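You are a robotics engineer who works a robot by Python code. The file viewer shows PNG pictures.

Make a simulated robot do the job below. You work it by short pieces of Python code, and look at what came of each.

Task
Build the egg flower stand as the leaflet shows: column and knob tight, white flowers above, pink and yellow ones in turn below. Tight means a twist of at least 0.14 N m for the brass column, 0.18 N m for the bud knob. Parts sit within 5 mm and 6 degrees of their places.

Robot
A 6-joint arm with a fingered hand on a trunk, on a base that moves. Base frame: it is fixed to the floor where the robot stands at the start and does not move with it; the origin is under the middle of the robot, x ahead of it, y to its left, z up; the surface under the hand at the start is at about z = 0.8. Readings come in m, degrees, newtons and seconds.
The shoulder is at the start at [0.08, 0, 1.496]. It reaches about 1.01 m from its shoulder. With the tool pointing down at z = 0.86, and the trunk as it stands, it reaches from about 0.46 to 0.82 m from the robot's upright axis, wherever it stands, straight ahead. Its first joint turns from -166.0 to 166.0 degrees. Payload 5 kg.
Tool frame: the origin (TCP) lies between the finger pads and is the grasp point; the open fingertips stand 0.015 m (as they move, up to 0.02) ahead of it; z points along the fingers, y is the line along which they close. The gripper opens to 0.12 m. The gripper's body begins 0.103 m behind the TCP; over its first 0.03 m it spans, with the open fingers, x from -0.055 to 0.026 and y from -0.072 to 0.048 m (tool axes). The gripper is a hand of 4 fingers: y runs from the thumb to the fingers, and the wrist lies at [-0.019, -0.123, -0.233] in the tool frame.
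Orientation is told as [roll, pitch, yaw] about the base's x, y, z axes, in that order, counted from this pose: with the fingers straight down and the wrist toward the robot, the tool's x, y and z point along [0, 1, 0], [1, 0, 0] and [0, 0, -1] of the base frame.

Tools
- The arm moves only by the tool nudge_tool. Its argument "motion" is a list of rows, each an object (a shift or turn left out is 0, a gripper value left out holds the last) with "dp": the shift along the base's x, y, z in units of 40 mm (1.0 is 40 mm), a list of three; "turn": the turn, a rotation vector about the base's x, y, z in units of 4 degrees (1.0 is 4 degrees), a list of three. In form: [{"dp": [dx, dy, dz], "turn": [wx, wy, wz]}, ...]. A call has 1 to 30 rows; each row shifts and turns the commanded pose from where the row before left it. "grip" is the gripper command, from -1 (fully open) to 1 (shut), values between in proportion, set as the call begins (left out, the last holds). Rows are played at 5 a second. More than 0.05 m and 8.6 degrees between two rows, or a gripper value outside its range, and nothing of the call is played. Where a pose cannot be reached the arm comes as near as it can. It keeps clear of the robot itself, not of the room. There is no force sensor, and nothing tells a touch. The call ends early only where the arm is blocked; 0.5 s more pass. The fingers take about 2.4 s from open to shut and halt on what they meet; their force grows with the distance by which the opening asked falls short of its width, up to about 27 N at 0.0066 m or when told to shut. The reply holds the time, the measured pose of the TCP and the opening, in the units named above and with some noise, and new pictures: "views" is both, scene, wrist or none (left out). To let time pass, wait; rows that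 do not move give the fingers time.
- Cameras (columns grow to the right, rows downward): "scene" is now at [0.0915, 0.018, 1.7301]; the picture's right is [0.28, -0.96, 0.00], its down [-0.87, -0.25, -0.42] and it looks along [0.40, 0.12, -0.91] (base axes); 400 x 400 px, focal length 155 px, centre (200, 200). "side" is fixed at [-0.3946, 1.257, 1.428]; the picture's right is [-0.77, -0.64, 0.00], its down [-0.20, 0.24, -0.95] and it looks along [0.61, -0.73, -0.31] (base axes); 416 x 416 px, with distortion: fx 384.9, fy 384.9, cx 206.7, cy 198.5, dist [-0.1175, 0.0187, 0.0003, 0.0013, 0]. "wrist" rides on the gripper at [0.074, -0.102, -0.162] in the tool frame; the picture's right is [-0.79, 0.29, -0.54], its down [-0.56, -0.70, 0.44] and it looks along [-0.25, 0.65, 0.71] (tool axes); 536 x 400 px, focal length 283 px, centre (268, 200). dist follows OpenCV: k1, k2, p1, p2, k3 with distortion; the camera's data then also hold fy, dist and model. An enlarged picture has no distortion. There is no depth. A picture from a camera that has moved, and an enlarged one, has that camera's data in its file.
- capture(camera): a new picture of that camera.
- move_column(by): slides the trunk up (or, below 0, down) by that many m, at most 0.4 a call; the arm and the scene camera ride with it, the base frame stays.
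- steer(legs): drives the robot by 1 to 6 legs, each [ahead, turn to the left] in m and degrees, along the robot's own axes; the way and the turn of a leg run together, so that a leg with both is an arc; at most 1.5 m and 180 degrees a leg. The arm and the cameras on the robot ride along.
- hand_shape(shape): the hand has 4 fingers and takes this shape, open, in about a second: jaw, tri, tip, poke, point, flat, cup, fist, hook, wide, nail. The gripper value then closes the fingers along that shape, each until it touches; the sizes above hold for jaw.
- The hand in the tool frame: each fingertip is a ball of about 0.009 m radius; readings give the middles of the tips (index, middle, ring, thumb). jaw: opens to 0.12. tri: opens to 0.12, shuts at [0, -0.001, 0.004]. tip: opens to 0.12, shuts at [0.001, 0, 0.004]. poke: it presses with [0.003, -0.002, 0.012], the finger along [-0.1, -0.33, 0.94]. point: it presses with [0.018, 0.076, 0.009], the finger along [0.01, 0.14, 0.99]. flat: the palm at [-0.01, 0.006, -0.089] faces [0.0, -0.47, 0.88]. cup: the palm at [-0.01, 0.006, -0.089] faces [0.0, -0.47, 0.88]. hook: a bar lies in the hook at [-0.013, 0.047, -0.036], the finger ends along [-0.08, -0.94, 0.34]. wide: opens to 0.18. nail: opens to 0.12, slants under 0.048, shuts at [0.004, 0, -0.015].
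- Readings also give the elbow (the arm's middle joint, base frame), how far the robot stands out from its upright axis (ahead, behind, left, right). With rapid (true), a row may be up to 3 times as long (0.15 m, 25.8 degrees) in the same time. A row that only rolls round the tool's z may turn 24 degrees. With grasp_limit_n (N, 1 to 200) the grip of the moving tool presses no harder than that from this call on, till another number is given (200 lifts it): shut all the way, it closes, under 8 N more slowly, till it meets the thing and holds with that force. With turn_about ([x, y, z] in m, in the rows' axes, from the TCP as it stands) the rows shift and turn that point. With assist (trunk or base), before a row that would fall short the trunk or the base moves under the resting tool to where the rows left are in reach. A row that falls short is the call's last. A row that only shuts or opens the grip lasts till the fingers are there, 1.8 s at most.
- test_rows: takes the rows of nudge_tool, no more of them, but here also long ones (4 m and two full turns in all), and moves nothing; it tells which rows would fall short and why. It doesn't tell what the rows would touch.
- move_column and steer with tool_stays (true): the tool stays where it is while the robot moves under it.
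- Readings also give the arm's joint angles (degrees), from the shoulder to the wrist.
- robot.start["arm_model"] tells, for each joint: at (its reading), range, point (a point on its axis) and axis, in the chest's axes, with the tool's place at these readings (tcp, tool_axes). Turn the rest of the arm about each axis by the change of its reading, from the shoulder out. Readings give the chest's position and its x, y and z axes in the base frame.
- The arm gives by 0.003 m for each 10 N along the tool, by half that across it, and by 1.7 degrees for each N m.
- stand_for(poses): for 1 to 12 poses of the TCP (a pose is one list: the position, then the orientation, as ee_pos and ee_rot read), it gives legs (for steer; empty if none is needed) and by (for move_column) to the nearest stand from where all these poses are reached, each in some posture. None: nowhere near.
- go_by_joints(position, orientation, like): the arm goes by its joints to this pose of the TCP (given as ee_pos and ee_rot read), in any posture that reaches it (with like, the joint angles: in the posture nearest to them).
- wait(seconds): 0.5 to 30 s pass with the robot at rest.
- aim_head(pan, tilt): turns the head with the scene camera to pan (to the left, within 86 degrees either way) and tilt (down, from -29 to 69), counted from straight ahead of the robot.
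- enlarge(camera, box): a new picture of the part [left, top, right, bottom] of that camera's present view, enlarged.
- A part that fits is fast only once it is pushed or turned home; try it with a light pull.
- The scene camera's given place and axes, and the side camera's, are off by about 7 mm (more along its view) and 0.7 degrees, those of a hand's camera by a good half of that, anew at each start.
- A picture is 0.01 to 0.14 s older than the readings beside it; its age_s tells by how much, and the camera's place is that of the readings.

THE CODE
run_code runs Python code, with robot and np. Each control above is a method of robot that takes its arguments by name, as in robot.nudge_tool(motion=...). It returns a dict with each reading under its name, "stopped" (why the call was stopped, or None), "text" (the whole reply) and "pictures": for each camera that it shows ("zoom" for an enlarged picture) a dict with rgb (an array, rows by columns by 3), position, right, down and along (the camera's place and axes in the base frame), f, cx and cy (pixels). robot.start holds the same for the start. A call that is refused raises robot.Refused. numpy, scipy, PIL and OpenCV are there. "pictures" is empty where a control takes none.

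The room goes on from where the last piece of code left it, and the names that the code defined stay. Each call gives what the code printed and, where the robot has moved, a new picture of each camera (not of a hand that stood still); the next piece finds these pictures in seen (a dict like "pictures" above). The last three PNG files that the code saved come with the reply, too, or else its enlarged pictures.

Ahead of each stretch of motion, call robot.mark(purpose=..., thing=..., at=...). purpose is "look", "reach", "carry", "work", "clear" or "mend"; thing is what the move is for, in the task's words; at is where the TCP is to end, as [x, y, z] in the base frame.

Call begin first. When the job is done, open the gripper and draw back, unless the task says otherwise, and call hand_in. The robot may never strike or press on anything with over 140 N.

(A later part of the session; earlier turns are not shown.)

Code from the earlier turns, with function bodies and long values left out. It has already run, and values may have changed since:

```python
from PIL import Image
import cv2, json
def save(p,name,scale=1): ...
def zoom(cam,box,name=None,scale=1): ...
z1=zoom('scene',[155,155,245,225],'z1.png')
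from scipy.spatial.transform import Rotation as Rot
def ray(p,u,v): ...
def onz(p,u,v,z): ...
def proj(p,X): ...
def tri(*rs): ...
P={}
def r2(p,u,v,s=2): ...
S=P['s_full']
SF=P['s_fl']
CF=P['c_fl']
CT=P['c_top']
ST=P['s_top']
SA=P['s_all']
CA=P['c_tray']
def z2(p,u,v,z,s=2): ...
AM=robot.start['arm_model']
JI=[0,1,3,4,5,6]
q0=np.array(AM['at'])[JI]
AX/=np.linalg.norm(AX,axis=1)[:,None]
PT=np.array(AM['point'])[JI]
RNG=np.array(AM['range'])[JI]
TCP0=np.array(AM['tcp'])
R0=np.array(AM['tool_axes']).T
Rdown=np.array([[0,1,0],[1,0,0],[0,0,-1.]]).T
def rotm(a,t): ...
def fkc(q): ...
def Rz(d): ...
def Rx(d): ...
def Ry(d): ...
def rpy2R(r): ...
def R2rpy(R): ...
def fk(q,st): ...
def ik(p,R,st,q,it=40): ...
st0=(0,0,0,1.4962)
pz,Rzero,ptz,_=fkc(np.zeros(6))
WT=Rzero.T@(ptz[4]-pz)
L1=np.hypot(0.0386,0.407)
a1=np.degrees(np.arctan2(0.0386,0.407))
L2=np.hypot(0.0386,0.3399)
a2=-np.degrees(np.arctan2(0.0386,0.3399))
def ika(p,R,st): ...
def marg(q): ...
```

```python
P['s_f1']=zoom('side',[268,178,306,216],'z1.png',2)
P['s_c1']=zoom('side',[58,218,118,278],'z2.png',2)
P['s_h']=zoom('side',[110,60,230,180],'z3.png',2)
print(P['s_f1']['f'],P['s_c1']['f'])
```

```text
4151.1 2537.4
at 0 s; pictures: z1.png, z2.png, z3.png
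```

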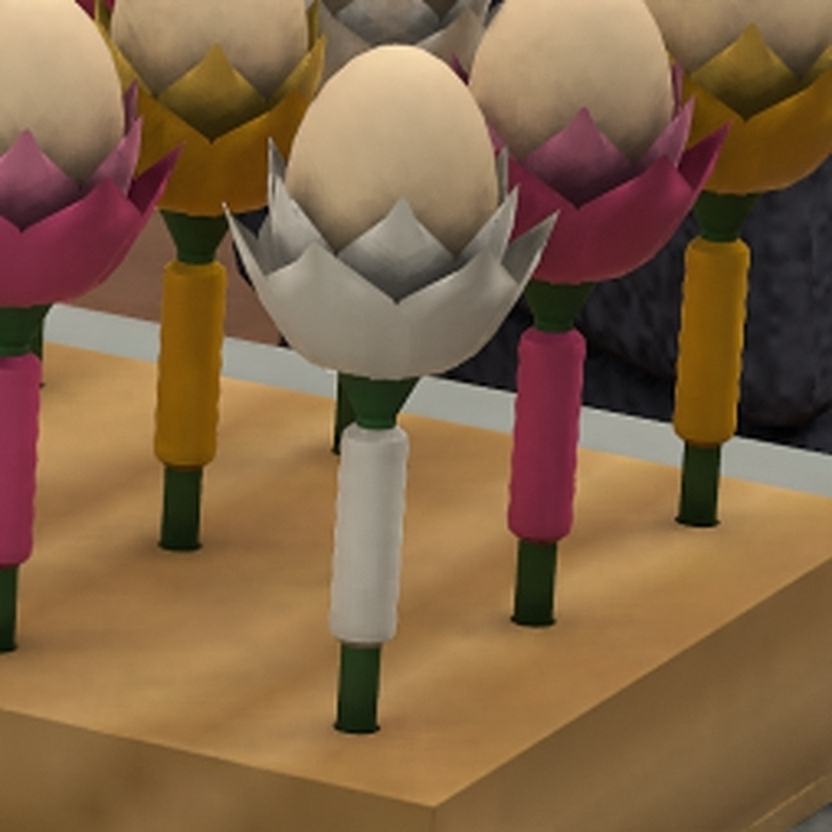

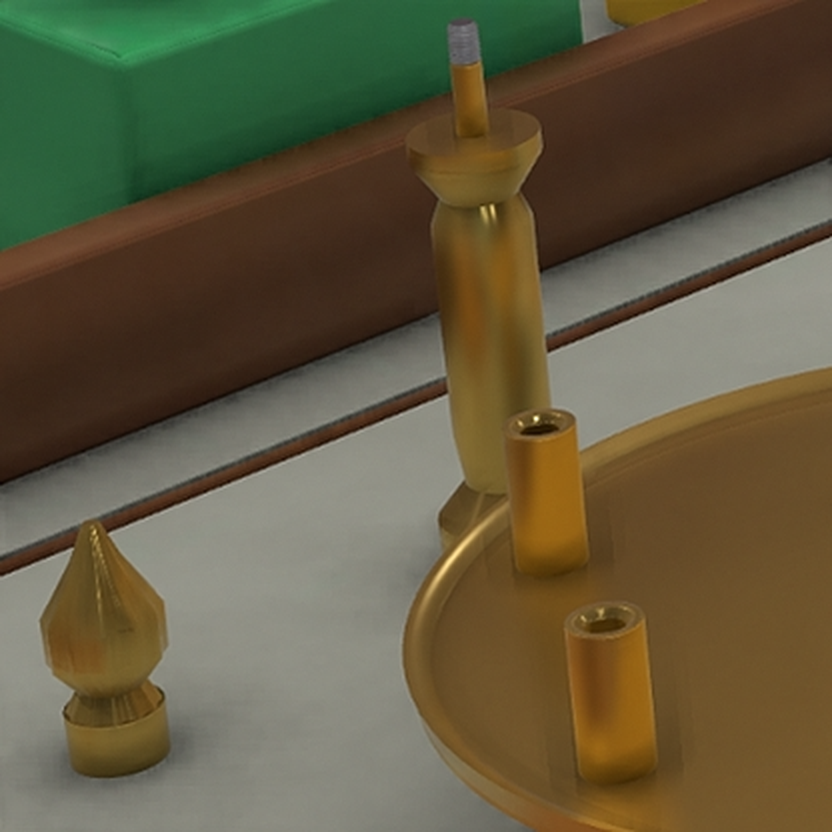

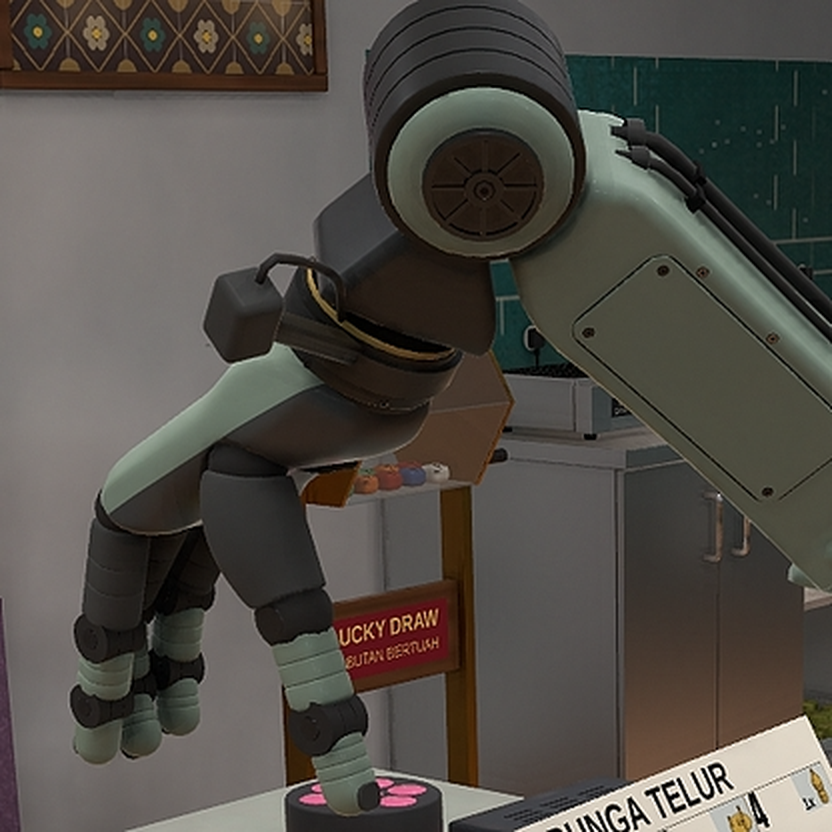

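```python
def onaxis(p,u,v,xy,s=2):
    o,d=ray(p,u/s,v/s)
    t=((xy[0]-o[0])*d[0]+(xy[1]-o[1])*d[1])/(d[0]**2+d[1]**2)
    X=o+t*d
    return round(X[2],4), round(((X-o)@p['along'])/p['f']/s*1000,4), round(float(np.cross(np.r_[d[:2]/np.linalg.norm(d[:2]),0],np.r_[np.array(xy)-o[:2],0])[2]),4)
fl=(0.3515,-0.171)
for n,q,w in [('hole',(357,727),40),('slv bot',(363,636),68),('slv top',(374,432),68),('calyx top',(379,372),85),('petal tips',(391,208),335),('egg mid',(392,180),207),('egg top',(396,46),0)]:
    r=onaxis(P['s_f1'],*q,fl);print(n,r,round(w*r[1],1))
co=(0.7018,0.5673)
for n,q,w in [('tip',(461,22),32),('thread bot',(466,60),32),('cup top',(473,131),137),('neck',(483,195),88),('shaft top',(485,228),104),('shaft bot',(500,430),104)]:
    r=onaxis(P['s_c1'],*q,co);print(n,r,round(w*r[1],1))
kn=(0.688,0.692)
for n,q,w in [('tip',(92,521),0),('wide top',(102,608),124),('wide bot',(104,640),124),('neck',(111,686),72),('base top',(114,708),102),('base bot',(120,757),102)]:
    r=onaxis(P['s_c1'],*q,kn);print(n,r,round(w*r[1],1))
for n,q,w in [('stud top',(201,592),35),('stud bot',(203,638),35)]:
    r=onaxis(ST,*q,(0.4849,0.5792));print(n,r,round(w*r[1],1))
for n,q,w in [('D top',(654,521),77),('D bot',(659,667),77),('D hole',(654,521),38),('D chamfer',(654,521),56)]:
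    r=onaxis(ST,*q,(0.3955,0.522));print(n,r,round(w*r[1],1))
for n,q,w in [('hub top',(470,236),104),('hub bot',(471,286),104),('disc',(471,292),441)]:
    r=onaxis(ST,*q,(0.707,0.3027));print(n,r,round(w*r[1],1))
print('near socket',z2(ST,467,239,0.8345))
pl=zoom('side',[222,196,262,236])
# rectify using leaflet plane
A=np.array([0.5139,0.3708,1.0581]);B=np.array([0.5782,-0.0448,1.0613]);C=np.array([0.3735,0.3358,0.803])
ex=(B-A)/np.linalg.norm(B-A);ey=C-A;ey-=ex*(ey@ex);ey/=np.linalg.norm(ey)
U,V=np.meshgrid(np.linspace(0.28,0.44,800),np.linspace(0.14,0.30,800))
uv=proj(pl,A+U[...,None]*ex+V[...,None]*ey).astype(np.float32)
Image.fromarray(cv2.remap(np.asarray(pl['rgb']).astype(np.uint8),uv[...,0],uv[...,1],cv2.INTER_CUBIC)).save('z1.png')
```

```text
hole (np.float64(0.8538), np.float64(0.2018), -0.0002) 8.1
slv bot (np.float64(0.8733), np.float64(0.2011), -0.0002) 13.7
slv top (np.float64(0.9164), np.float64(0.1995), -0.0007) 13.6
calyx top (np.float64(0.9289), np.float64(0.199), -0.0005) 16.9
petal tips (np.float64(0.963), np.float64(0.1977), -0.0003) 66.2
egg mid (np.float64(0.9687), np.float64(0.1975), -0.0005) 40.9
egg top (np.float64(0.9961), np.float64(0.1965), -0.0015) 0.0
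tip (np.float64(0.9509), np.float64(0.2598), -0.0008) 8.3
thread bot (np.float64(0.9402), np.float64(0.2605), -0.0005) 8.3
cup top (np.float64(0.9203), np.float64(0.2617), -0.0006) 35.9
neck (np.float64(0.902), np.float64(0.2629), 0.0003) 23.1
shaft top (np.float64(0.8926), np.float64(0.2634), -0.0001) 27.4
shaft bot (np.float64(0.8343), np.float64(0.2669), -0.0014) 27.8
tip (np.float64(0.8601), np.float64(0.2458), -0.0006) 0.0
wide top (np.float64(0.8363), np.float64(0.2472), -0.0009) 30.7
wide bot (np.float64(0.8276), np.float64(0.2477), -0.0014) 30.7
neck (np.float64(0.8148), np.float64(0.2485), -0.0012) 17.9
base top (np.float64(0.8087), np.float64(0.2489), -0.0012) 25.4
base bot (np.float64(0.7949), np.float64(0.2497), -0.0012) 25.5
stud top (np.float64(0.877), np.float64(0.2291), -0.001) 8.0
stud bot (np.float64(0.8653), np.float64(0.2298), -0.0013) 8.0
D top (np.float64(0.9013), np.float64(0.2253), -0.0002) 17.3
D bot (np.float64(0.8647), np.float64(0.2275), -0.0004) 17.5
D hole (np.float64(0.9013), np.float64(0.2253), -0.0002) 8.6
D chamfer (np.float64(0.9013), np.float64(0.2253), -0.0002) 12.6
hub top (np.float64(0.8137), np.float64(0.2972), 0.0004) 30.9
hub bot (np.float64(0.7976), np.float64(0.2982), -0.0) 31.0
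disc (np.float64(0.7957), np.float64(0.2983), -0.0001) 131.6
near socket [0.6685 0.3367 0.8345]
at 0 s; pictures: z1.png
```

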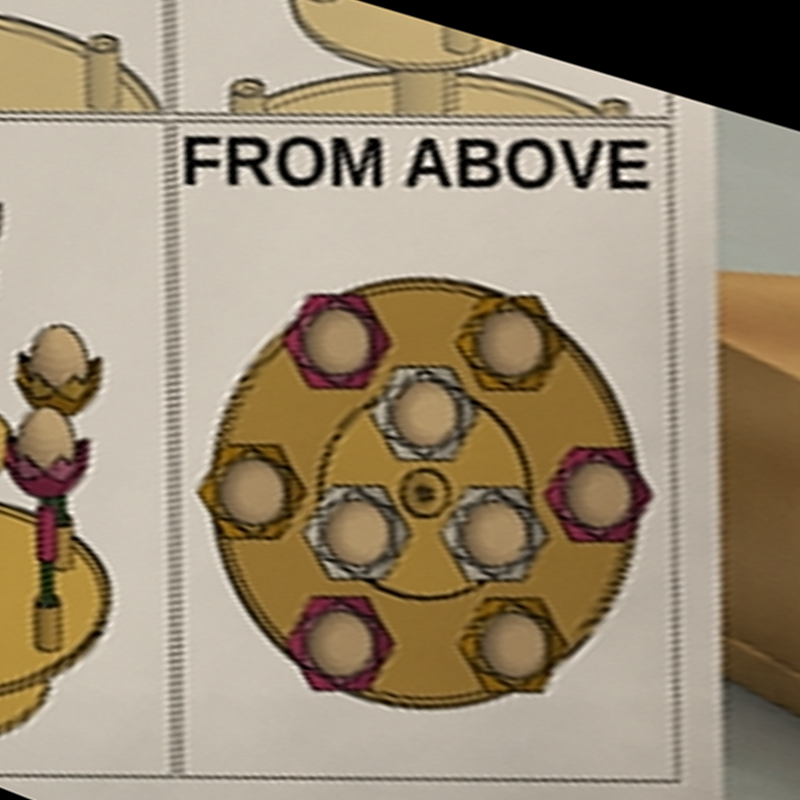

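```python
sc=robot.start['pictures']['scene']
for q in [(0,235),(60,233),(120,233),(160,215),(200,202),(240,199),(270,212),(300,238),(350,290),(399,320)]:
    o,d=ray(sc,*q);print(q,'bearing',round(np.degrees(np.arctan2(d[1],d[0]))),'from vertical',round(np.degrees(np.arccos(-d[2])),1))
print(proj(S,[[0,0,0.3],[0,0,0.8],[-0.1,0,0.8],[-0.2,0,0.8],[0.08,0,1.496]])*2)
print(robot.stand_for(poses=[[0.688,0.692,0.832,0,0,45],[0.707,0.303,0.812,0,0,-90],[0.524,-0.326,0.975,0,0,-50],[0.575,0.637,1.05,0,0,120]]))
```

```text
(0, 235) bearing 97 from vertical 52.5
(60, 233) bearing 92 from vertical 43.0
(120, 233) bearing 82 from vertical 29.5
(160, 215) bearing 54 from vertical 23.9
(200, 202) bearing 16 from vertical 24.1
(240, 199) bearing -15 from vertical 28.8
(270, 212) bearing -36 from vertical 31.3
(300, 238) bearing -57 from vertical 33.7
(350, 290) bearing -80 from vertical 40.2
(399, 320) bearing -86 from vertical 46.8
[[651.1654 723.1223]
 [678.3352 510.4093]
 [733.136  526.7788]
 [793.3452 544.7639]
 [678.6693 119.3264]]
{'stopped': None, 'text': 'legs: [[0.0, 45.0], [0.3182, 0.0], [0.0, -45.0]]\nby: 0.0', 'legs': [[0.0, 45.0], [0.3182, 0.0], [0.0, -45.0]], 'by': 0.0, 'pictures': {}}
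at 0 s; pictures: scene, wrist, side
```

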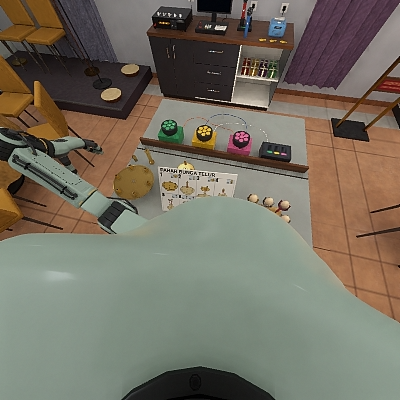

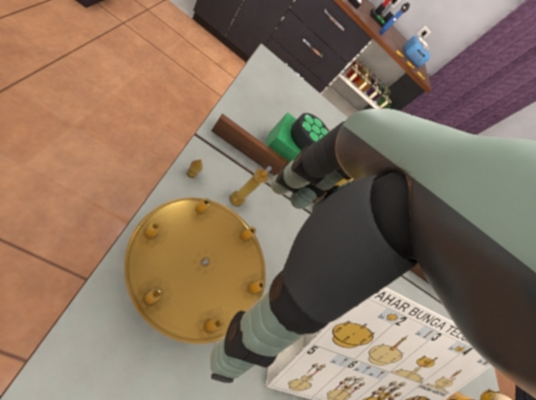

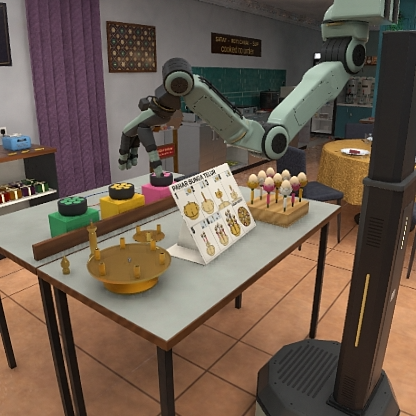

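```python
for i in range(5):
    r=robot.capture(camera='wrist')
    w=r['pictures']['wrist']
    print([k for k in r.keys()] if i==0 else '',r.get('ee_pos'),r.get('ee_rot'),w['position'],w['along'],w['right'])
r=robot.test_rows(motion=[{'dp':[0,0,0]}]);print(r.keys())
P['w0']=zoom('wrist',[110,140,310,350])
P['s_tips']=zoom('side',[115,135,185,205],'z1.png',2)
P['c_tips']=zoom('scene',[55,115,121,181],'z2.png',2)
P['w_tips']=zoom('wrist',[150,150,418,400],'z3.png',2)
```

```text
['stopped', 'text', 'taken', 'pictures'] None None [0.2586 0.6908 1.3542] [ 0.6537 -0.2518 -0.7137] [ 0.2866 -0.7905  0.5414]
 None None [0.2586 0.6908 1.3542] [ 0.6537 -0.2518 -0.7137] [ 0.2866 -0.7905  0.5414]
 None None [0.2586 0.6908 1.3542] [ 0.6537 -0.2518 -0.7137] [ 0.2866 -0.7905  0.5414]
 None None [0.2586 0.6908 1.3542] [ 0.6537 -0.2518 -0.7137] [ 0.2866 -0.7905  0.5414]
 None None [0.2586 0.6908 1.3542] [ 0.6537 -0.2518 -0.7137] [ 0.2866 -0.7905  0.5414]
dict_keys(['stopped', 'text', 'every row is in reach', 'fingertips at the last pose, as now bent (base frame)', 'pictures'])
at 0 s; pictures: scene, wrist, side, z1.png, z2.png, z3.png
```

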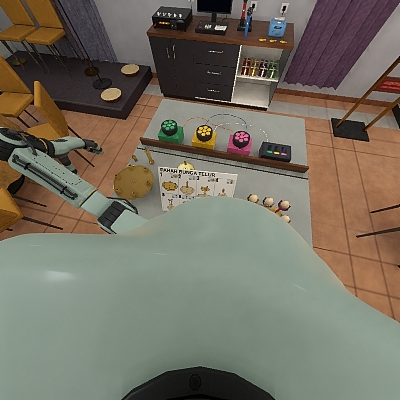

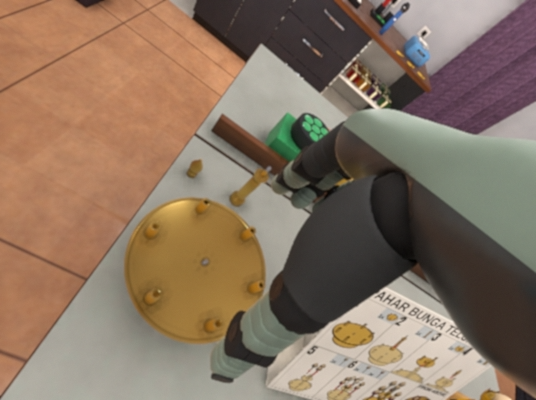

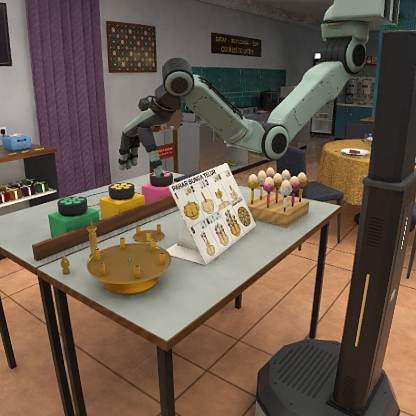

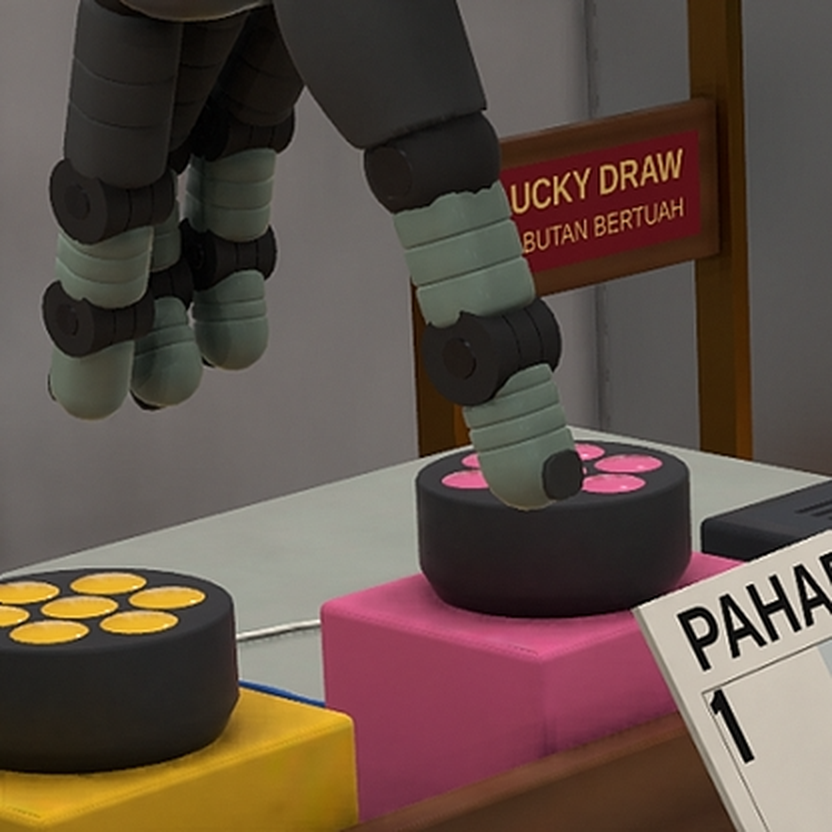

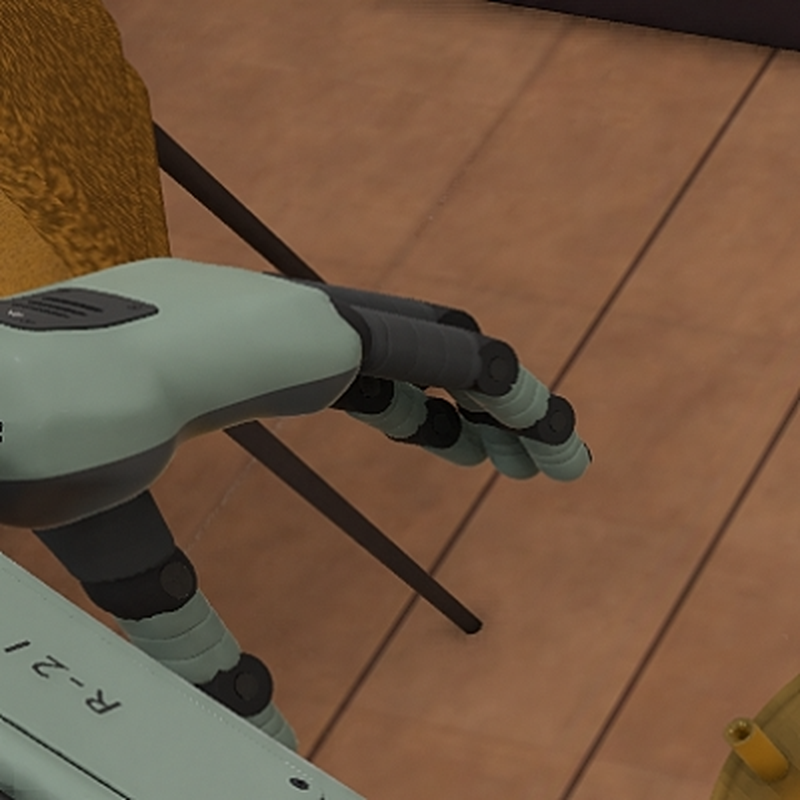

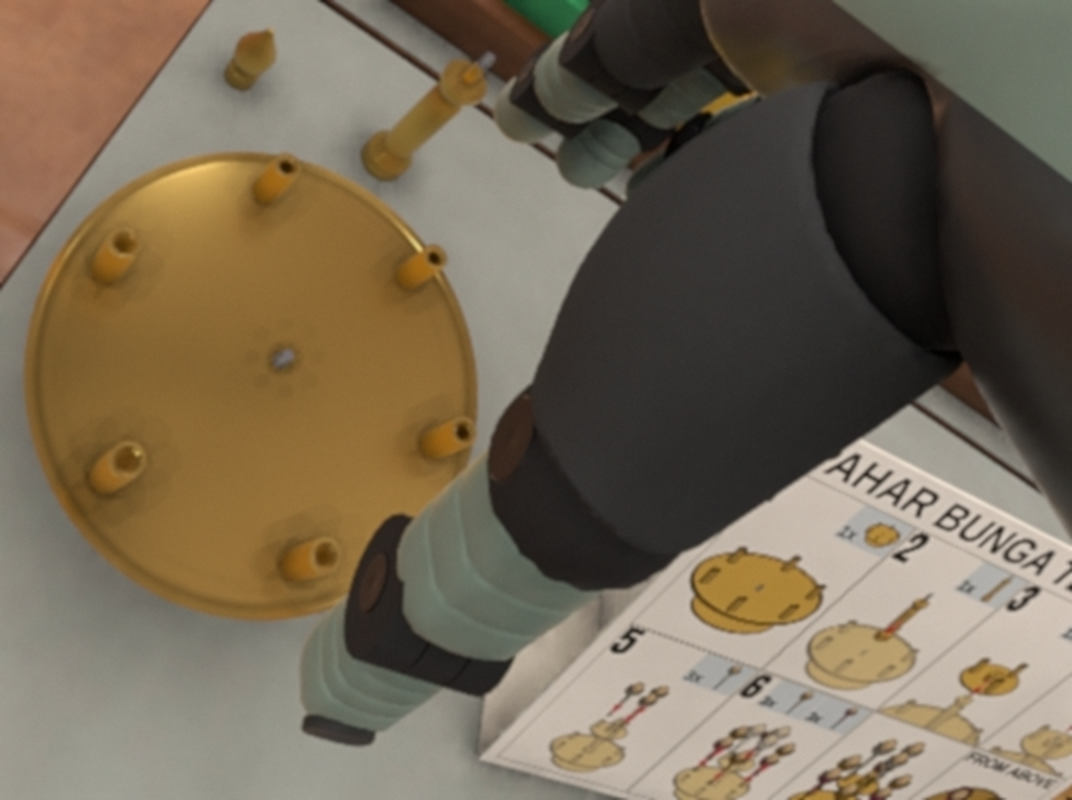

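```python
LOG=[]
def show(r):
    print({k:r[k] for k in ['stopped','t','ee_pos','ee_rot','gripper_width','fingertips','joint angles','robot x, y, heading','chest position','trunk travel left (down, up)'] if k in r})
robot.mark(purpose='reach',thing='brass column',at=[0.70,0.567,0.885])
r=robot.steer(legs=[[0,72],[0.2,0],[0,-72]]);show(r)
r=robot.move_column(by=0.06);show(r);last=r
```

```text
{'stopped': None, 't': 8.8, 'ee_pos': [0.4283, 0.8078, 1.1924], 'ee_rot': [0.0, 0.1, 0.2], 'gripper_width': 0.1197, 'fingertips': [[0.0083, 0.068, 0.0043], [-0.0143, 0.0693, 0.004], [-0.0357, 0.0685, 0.0002], [0.0004, -0.0684, 0.002]], 'joint angles': [-75.1, 47.4, 0.0, 80.4, -38.6, -111.5, 55.2], 'robot x, y, heading': [0.0689, 0.1898, 0.2], 'chest position': [0.0678, 0.1901, 1.4954], 'trunk travel left (down, up)': [-0.775, 0.065]}
{'stopped': None, 't': 10.1, 'ee_pos': [0.4262, 0.8087, 1.2525], 'ee_rot': [0.0, 0.0, 0.1], 'gripper_width': 0.1197, 'fingertips': [[0.0083, 0.068, 0.0043], [-0.0143, 0.0693, 0.004], [-0.0357, 0.0685, 0.0002], [0.0004, -0.0684, 0.002]], 'joint angles': [-75.1, 47.2, 0.0, 80.3, -38.6, -111.4, 55.3], 'robot x, y, heading': [0.0689, 0.1898, 0.2], 'chest position': [0.0665, 0.1905, 1.5565], 'trunk travel left (down, up)': [-0.835, 0.005]}
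at 10 s; pictures: scene, wrist, side
```

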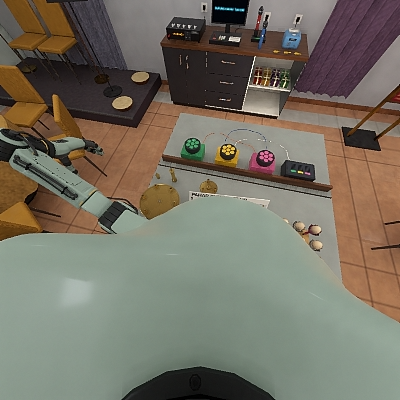

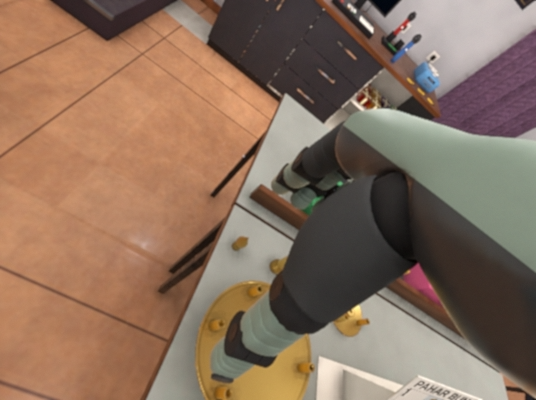

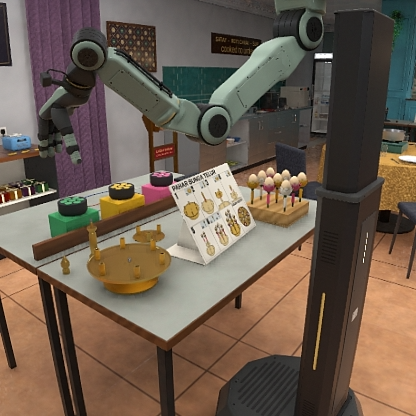

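```python
from scipy.spatial.transform import Slerp
from scipy.interpolate import PchipInterpolator
ST0=[0.067,0.190,0.1,1.5565]
def camR(p): return np.array([p['right'],p['down'],p['along']]).T
w=robot.start['pictures']['wrist']
Rm=Rdown.T@camR(w); 
w1=seen['wrist'];print(w1['position'],camR(w1).T, Rm.T)
print(Rdown.T@(w['position']-np.array(robot.start['ee_pos'])),Rdown.T@(w1['position']-np.array(last['ee_pos'])))
def T(yaw,lean=0,tip=0):
    # yaw: bearing of tool y ; lean>0: hand body leans to tool +x ; tip>0: body leans to tool -y
    return Rz(yaw)@Rx(-lean)@Ry(-tip)@Rdown
def plan(p0,R0_,wps,v=0.035,w=7.0,ease=True):
    """wps: list of (p,R). smooth path through them"""
    ps=[np.array(p0,float)]+[np.array(a,float) for a,b in wps];Rs=[R0_]+[b for a,b in wps]
    c=[0]
    for i in range(len(wps)):
        ang=np.degrees(np.linalg.norm(Rot.from_matrix(Rs[i+1]@Rs[i].T).as_rotvec()))
        c.append(c[-1]+max(np.linalg.norm(ps[i+1]-ps[i])/v,ang/w,1e-3))
    c=np.array(c);fp=PchipInterpolator(c,np.array(ps)) if len(wps)>1 else (lambda s: ps[0]+(ps[1]-ps[0])*s/c[-1])
    sl=Slerp(c,Rot.from_matrix(Rs))
    n=int(np.ceil(c[-1]))+(2 if ease and c[-1]>1.5 else 0)
    while True:
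        wt=np.ones(n)
        if ease and n>=4: wt[0]=0.5;wt[-1]=0.3;wt[-2]=0.7
        ss=np.minimum(np.cumsum(wt)/wt.sum()*c[-1],c[-1])
        out=[(np.array(fp(s)),sl(s).as_matrix()) for s in ss]
        pp=np.array([ps[0]]+[o[0] for o in out])
        if np.linalg.norm(np.diff(pp,axis=0),axis=1).max()<0.048: return out
        n+=1
def rows(p0,R0_,poses):
    out=[];p,R=np.array(p0),R0_
    for a,b in poses:
        out.append({'dp':[float(x) for x in (a-p)/0.04],'turn':[float(x) for x in np.degrees(Rot.from_matrix(b@R.T).as_rotvec())/4]});p,R=a,b
    return out
# obstacles as points
def quad(a,b,c,n=25):
    u,v=np.meshgrid(np.linspace(0,1,n),np.linspace(0,1,n));return (a+u[...,None]*(b-a)+v[...,None]*(c-a)).reshape(-1,3)
LEAF=np.vstack([quad(A,B,C,40),quad(A+np.array([0,-.05,-.06]),B+np.array([0,.05,-.06]),np.array([0.56,0.33,0.8]),20)])
def segd(a,b,X):
    t=np.clip((X-a)@(b-a)/((b-a)@(b-a)+1e-12),0,1);return np.linalg.norm(X-a-t[:,None]*(b-a),axis=1).min()
def caps(q,st):
    p,R,pts,axs=fk(q,st)
    f0=pts[4]-axs[3]*0.34
    h=lambda *x:p+R@np.array(x)
    return {'upper':(pts[1],pts[2],0.065),'elbow':(pts[2]-0.03*axs[2],pts[2]+0.03*axs[2],0.06),'fore':(f0,pts[4],0.055),'wrist':(pts[4]-0.03*axs[4],pts[4]+0.03*axs[4],0.05),
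      'hand':(pts[4],h(-0.015,-0.03,-0.12),0.048),'cam':(h(0.074,-0.102,-0.162),h(0.08,-0.11,-0.18),0.025),'fing':(h(-0.015,0.04,-0.09),h(-0.015,0.03,-0.02),0.04)}
def check(poses,st=None,obs=None,verbose=True):
    st=st or ST0;obs=LEAF if obs is None else obs;worst=(9,None,None);mm=999;qs=[]
    for i,(p,R) in enumerate(poses):
        sol=[q for q in ika(p,R,st) if q[4]<0]
        if not sol: print('unreach',i,p);qs.append(None);continue
        q=sol[0];qs.append(q)
        if marg(q)<1: print('limit',i,q.round())
        mm=min(mm,marg(q))
        for k,(a,b,r_) in caps(q,st).items():
            d=segd(a,b,obs)-r_
            if d<worst[0]: worst=(round(d,3),i,k)
    if verbose: print('n',len(poses),'clear',worst,'margin',round(mm,1),'last q',None if qs[-1] is None else qs[-1].round())
    return qs
cp=np.array([0.4268,0.8080,1.2528]);cR=T(0.1)
for yaw in (0,20,40,60,80): 
    print(yaw);check([(np.array([0.702,0.567,0.885]),T(yaw))])
print('stud');
for yaw in range(-90,181,15):
    s=[q for q in ika(np.array([0.485,0.58,0.965]),T(yaw),ST0) if q[4]<0];print(yaw,s[0].round() if s else None)
```

```text
[0.3241 0.8821 1.4136] [[ 0.2913 -0.7881  0.5423]
 [-0.6997 -0.5621 -0.441 ]
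 [ 0.6523 -0.251  -0.7151]] [[-0.7905  0.2866 -0.5414]
 [-0.5583 -0.7004  0.4445]
 [-0.2518  0.6537  0.7137]]
[ 0.073  -0.1028 -0.1617] [ 0.0734 -0.1021 -0.1611]
0
n 1 clear (np.float64(0.076), 0, 'fore') margin 47.2 last q [-39.  30.  49. -29. -52.  52.]
20
n 1 clear (np.float64(0.049), 0, 'fore') margin 52.0 last q [-35.  27.  54. -13. -46.  21.]
40
n 1 clear (np.float64(0.035), 0, 'fore') margin 50.5 last q [-31.  28.  53.   8. -44. -13.]
60
n 1 clear (np.float64(0.041), 0, 'fore') margin 42.1 last q [-27.  33.  44.  26. -47. -46.]
80
n 1 clear (np.float64(0.085), 0, 'fore') margin 17.2 last q [-24.  45.  19.  41. -49. -79.]
stud
-90 [ -58.   35.   54.  -21. -119.  143.]
-75 [ -60.   30.   62.  -28. -117.  128.]
-60 [ -62.   25.   70.  -34. -113.  113.]
-45 [ -63.   20.   78.  -37. -107.  100.]
-30 [ -63.   16.   85.  -38. -100.   86.]
-15 [-62.  11.  91. -36. -92.  72.]
0 [-60.   7.  96. -32. -84.  58.]
15 [-56.   4. 100. -24. -76.  42.]
30 [-52.   2. 102. -14. -70.  23.]
45 [-47.   2. 102.  -2. -67.   3.]
60 [-43.   3. 101.  11. -69. -18.]
75 [-39.   6.  98.  21. -73. -36.]
90 [-37.  10.  93.  29. -80. -53.]
105 [-35.  14.  87.  34. -87. -67.]
120 [-35.  19.  80.  37. -94. -81.]
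135 [ -36.   24.   73.   37. -100.  -94.]
150 [ -37.   29.   65.   35. -106. -107.]
165 [ -39.   33.   56.   31. -110. -120.]
180 [ -42.   38.   49.   26. -113. -134.]
at 10 s; pictures: none, as the robot has not moved
```

```python
def g(w): return float(np.clip(1-w/0.06,-1,1))
def play(poses,**kw):
    global cp,cR,last
    r=None
    for i in range(0,len(poses),30):
        ch=poses[i:i+30]
        r=robot.nudge_tool(motion=rows(cp,cR,ch),**kw)
        cp,cR=np.array(ch[-1][0]),ch[-1][1];last=r
        ST0[3]=r['chest position'][2]
        e=np.array(r['ee_pos'])-cp;er=np.degrees(Rot.from_matrix(rpy2R(r['ee_rot'])@cR.T).as_rotvec())
        LOG.append((cp.copy(),cR.copy(),r))
        print('t',r['t'],'stop',r['stopped'],'pos',r['ee_pos'],'rot',r['ee_rot'],'err mm',(e*1000).round(1),'deg',er.round(2),'w',r['gripper_width'],'chest z',ST0[3])
        if r['stopped'] or np.linalg.norm(e)>0.008:
            print(r['text']);raise RuntimeError('move fell short')
    return r
def go(wps,v=0.035,w=7.0,ease=True,obs=None,**kw):
    poses=plan(cp,cR,wps,v,w,ease);qs=check(poses,obs=obs)
    assert all(q is not None for q in qs)
    return play(poses,**kw)
def hold(n=1,**kw): return play([(cp,cR)]*n,**kw)
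def snap(name,cam,box,file=None,scale=2):
    p=zoom(cam,[int(x) for x in box],file,scale);p['cp']=cp.copy();p['cR']=cR.copy();p['ee']=(last['ee_pos'],last['ee_rot']);p['q']=last['joint angles'];p['chest']=last['chest position'];p['cam']=cam;P[name]=p;return p
def around(name,cam,X,size,file=None,scale=2):
    c=robot.capture(camera=cam)['pictures'][cam]
    if 'dist' in c and c.get('dist') is not None:
        Xc=camR(c).T@(np.array(X)-c['position']);x=Xc[:2]/Xc[2];rr=x@x;x=x*(1+c['dist'][0]*rr+c['dist'][1]*rr*rr);u,v=c['cx']+c['f']*x[0],c['cy']+c['f']*x[1]
    else: u,v=proj(c,X)
    H,W=c['rgb'].shape[:2];sw=size*W/H
    l=np.clip(u-sw/2,0,W-sw);t=np.clip(v-size/2,0,H-size)
    return snap(name,cam,[round(l),round(t),round(l+sw),round(t+size)],file,scale)
r=robot.hand_shape(shape='tri');show(r)
r=go([(np.array([0.56,0.68,1.14]),T(25))],grip=g(0.075));print(r['fingertips'])
around('w1','wrist',[0.55,0.6,0.88],230,'z1.png')
```

```text
{'stopped': None, 't': 11.0, 'ee_pos': [0.4262, 0.8087, 1.2529], 'ee_rot': [0.0, 0.0, 0.0], 'gripper_width': 0.1185, 'fingertips': [[0.0111, 0.0682, 0.0032], [-0.0112, 0.0701, 0.0049], [-0.0335, -0.0087, -0.06], [-0.0001, -0.0708, 0.0023]], 'joint angles': [-75.1, 47.3, 0.0, 80.3, -38.7, -111.4, 55.3], 'robot x, y, heading': [0.0689, 0.1898, 0.2], 'chest position': [0.0664, 0.1906, 1.5565], 'trunk travel left (down, up)': [-0.835, 0.005]}
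n 9 clear (np.float64(0.198), 8, 'fore') margin 4.6 last q [-54.  27.  97. -17. -91.  23.]
t 13.3 stop None pos [0.562, 0.6803, 1.1411] rot [0.0, 0.2, 24.9] err mm [2.  0.3 1.1] deg [-0.08  0.18 -0.1 ] w 0.0749 chest z 1.5565
[[0.0109, 0.0463, 0.005], [-0.0115, 0.0469, 0.0049], [-0.033, -0.0086, -0.0642], [-0.0009, -0.0479, 0.0041]]
at 13 s; pictures: scene, wrist, side, z1.png
```

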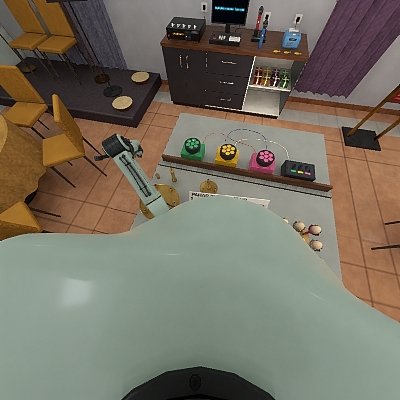

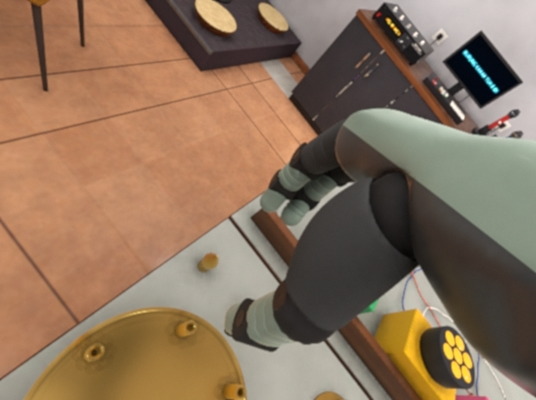

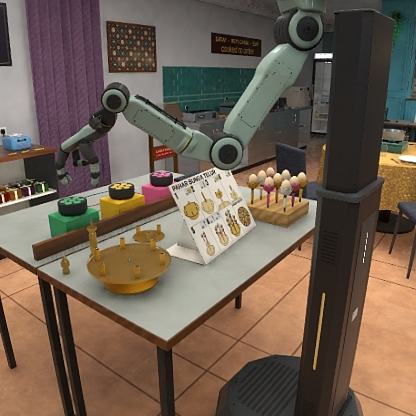

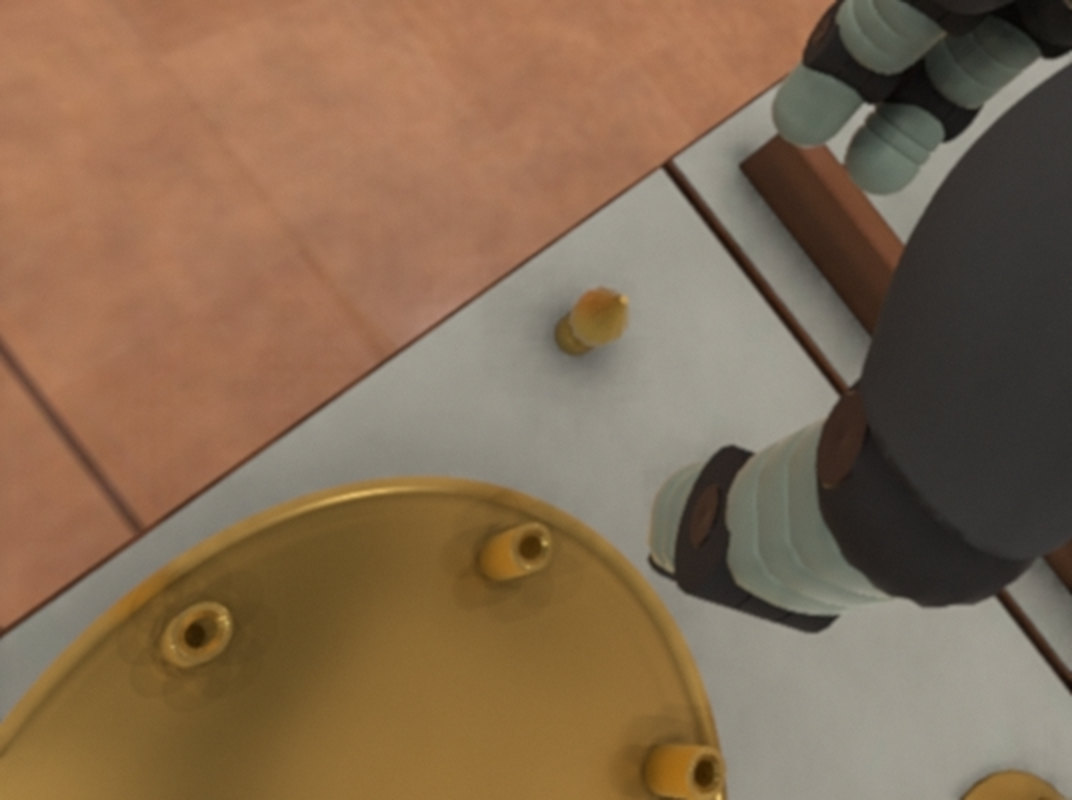

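```python
snap('s_t1','side',[50,140,120,210])
r=go([(np.array([0.68,0.578,1.03]),T(52)),(np.array([0.702,0.567,0.975]),T(60))])
around('w2','wrist',[0.70,0.60,0.87],220,'z1.png')
around('s2','side',[0.70,0.567,0.94],70,'z2.png')
around('c2','scene',[0.70,0.567,0.90],66,'z3.png')
```

```text
n 10 clear (np.float64(0.081), 9, 'fore') margin 25.4 last q [-27.  29.  66.  21. -64. -37.]
t 15.7 stop None pos [0.7029, 0.5657, 0.9766] rot [0.1, 0.2, 60.0] err mm [ 0.9 -1.3  1.6] deg [-0.12  0.19 -0.  ] w 0.0749 chest z 1.5565
at 16 s; pictures: scene, wrist, side, z1.png, z2.png, z3.png
```

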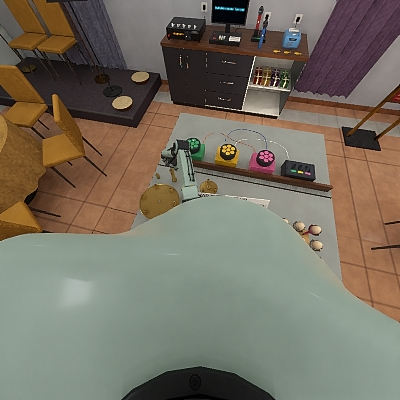

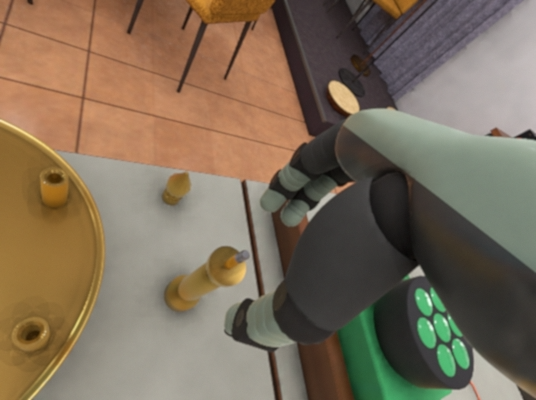

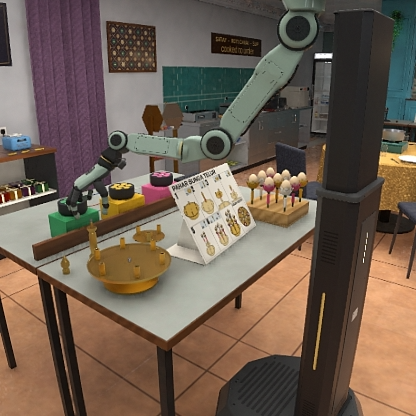

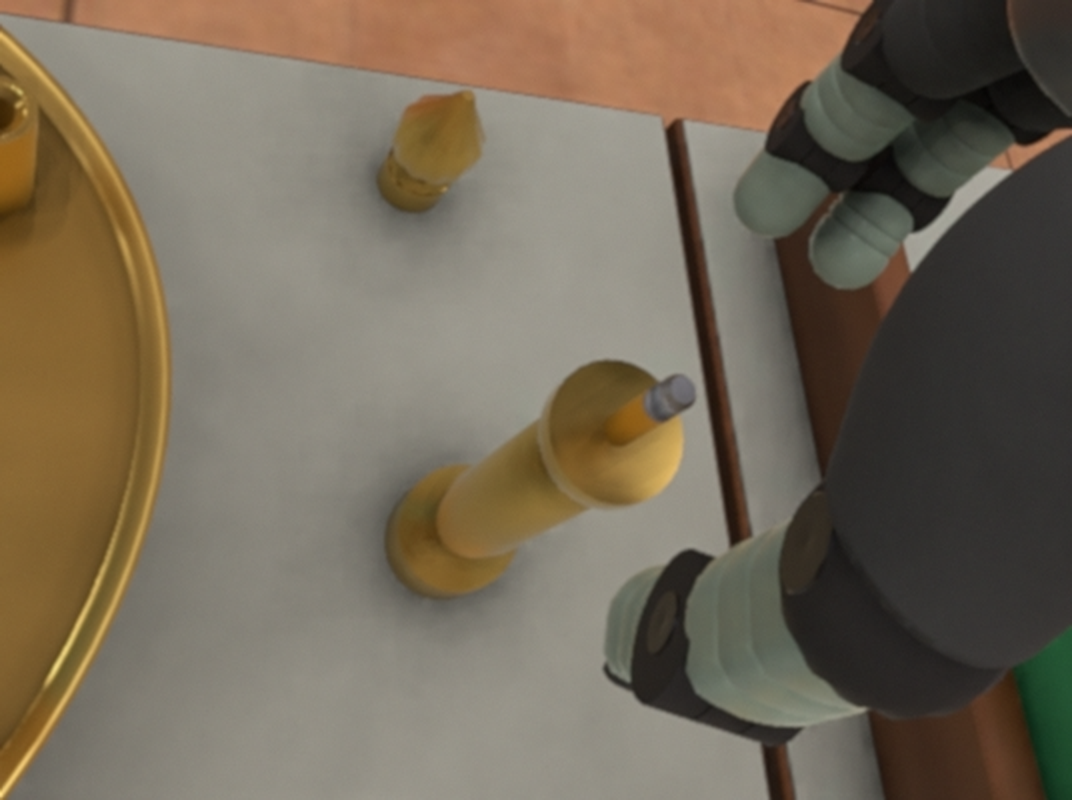

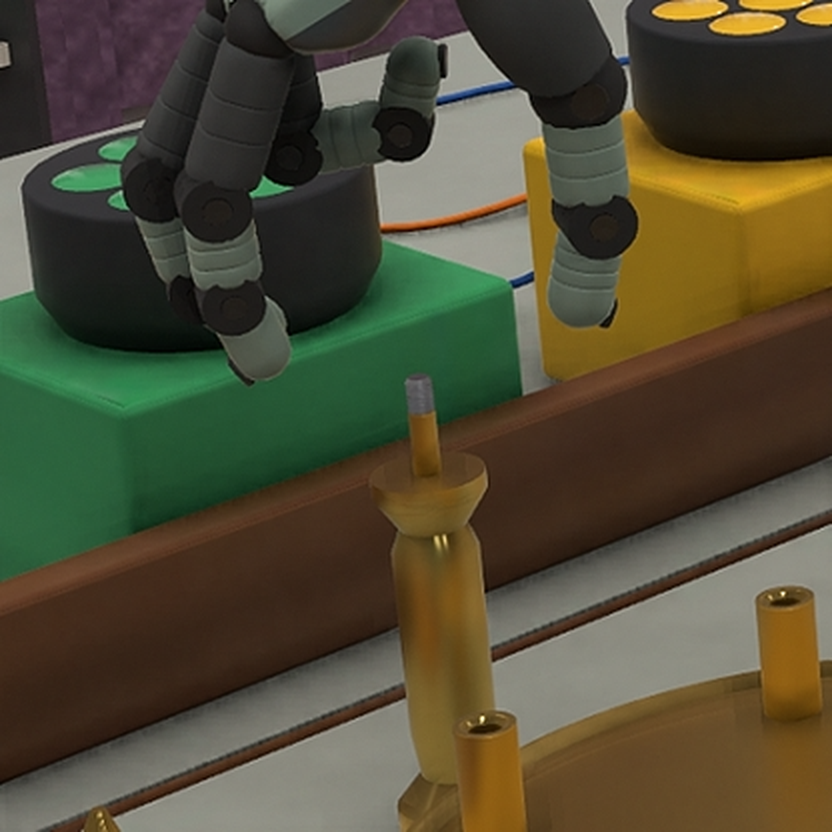

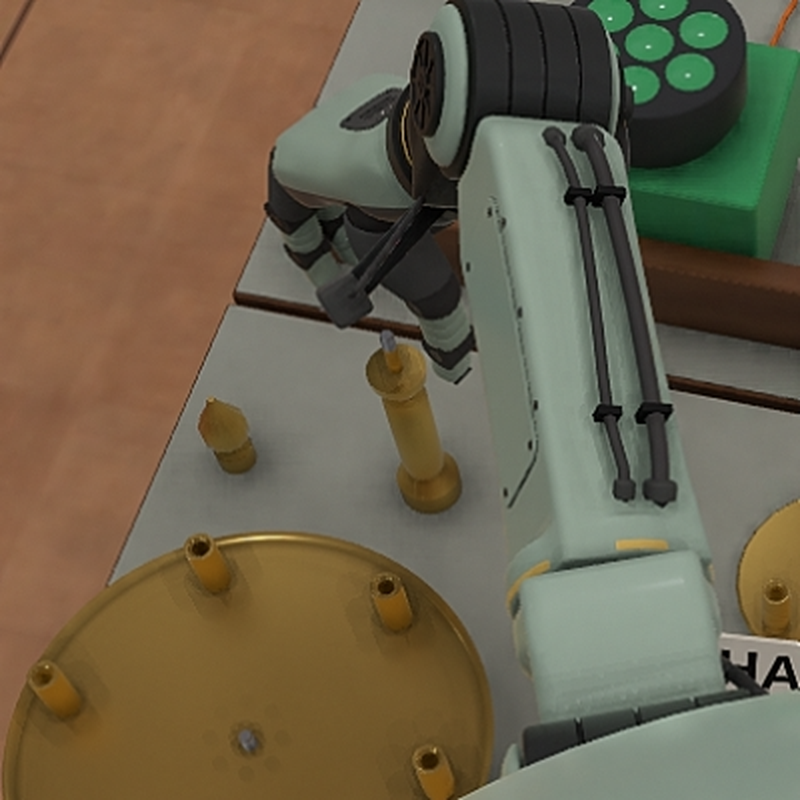

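```python
snap('w2b','wrist',[0,140,335,390],'z1.png')
def fullq(q): return np.array(q)[JI]
for name,p,ee,q,ch in [('start',robot.start['pictures']['wrist'],(robot.start['ee_pos'],robot.start['ee_rot']),robot.start['joint angles'],robot.start['chest position'])]+[(n,P[n],P[n]['ee'],P[n]['q'],P[n]['chest']) for n in ['w1','w2']]:
    R=rpy2R(ee[1]);pf,Rf,_,_=fk(fullq(q),(ch[0],ch[1],0 if name=='start' else 0.1,ch[2]))
    print(name,'mount by ee',R.T@(p['position']-ee[0]),np.degrees(Rot.from_matrix(R.T@camR(p)@Rm.T).as_rotvec()).round(2),'by fk',Rf.T@(p['position']-pf),np.degrees(Rot.from_matrix(Rf.T@camR(p)@Rm.T).as_rotvec()).round(2),'fk-ee',pf-ee[0])
print(last['text'])
```

```text
start mount by ee [ 0.0732 -0.1027 -0.1617] [-0.   0.   0.1] by fk [ 0.0742 -0.1031 -0.1595] [-0.01 -0.09 -0.04] fk-ee [ 0.0003 -0.0011  0.0021]
w1 mount by ee [ 0.0729 -0.1032 -0.1608] [-0.   -0.01 -0.09] by fk [ 0.0744 -0.1019 -0.1624] [ 0.11 -0.04 -0.11] fk-ee [-0.0003 -0.0017 -0.0014]
w2 mount by ee [ 0.0751 -0.1016 -0.1612] [ 0.01 -0.17  0.02] by fk [ 0.0755 -0.1009 -0.1616] [-0.02 -0.21 -0.17] fk-ee [ 0.     -0.0012 -0.0004]
t: 15.7
ee_pos: [0.7029, 0.5657, 0.9766]
ee_rot: [0.1, 0.2, 60.0]
gripper_width: 0.0749
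shape: tri
fingertips: [[0.0109, 0.0463, 0.005], [-0.0115, 0.0469, 0.0049], [-0.033, -0.0086, -0.0642], [-0.0009, -0.0479, 0.0041]]
joint angles: [-26.7, 29.1, 0.0, 65.7, 21.3, -64.4, -37.0]
elbow: [0.3531, 0.2962, 1.2201]
joints allow a turn about the tool's z of: [110.0, -40.0]
trunk travel left (down, up): [-0.835, 0.005]
robot x, y, heading: [0.0689, 0.1898, 0.2]
stands out: [0.706, 0.296, 0.447, 0.338]
chest position: [0.0668, 0.1905, 1.5565]
chest axes: [[1.0, 0.0025, -0.0002], [-0.0025, 1.0, -0.0002], [0.0002, 0.0002, 1.0]]
head pan, tilt: [16.0, 65.2]
at 16 s; pictures: z1.png
```

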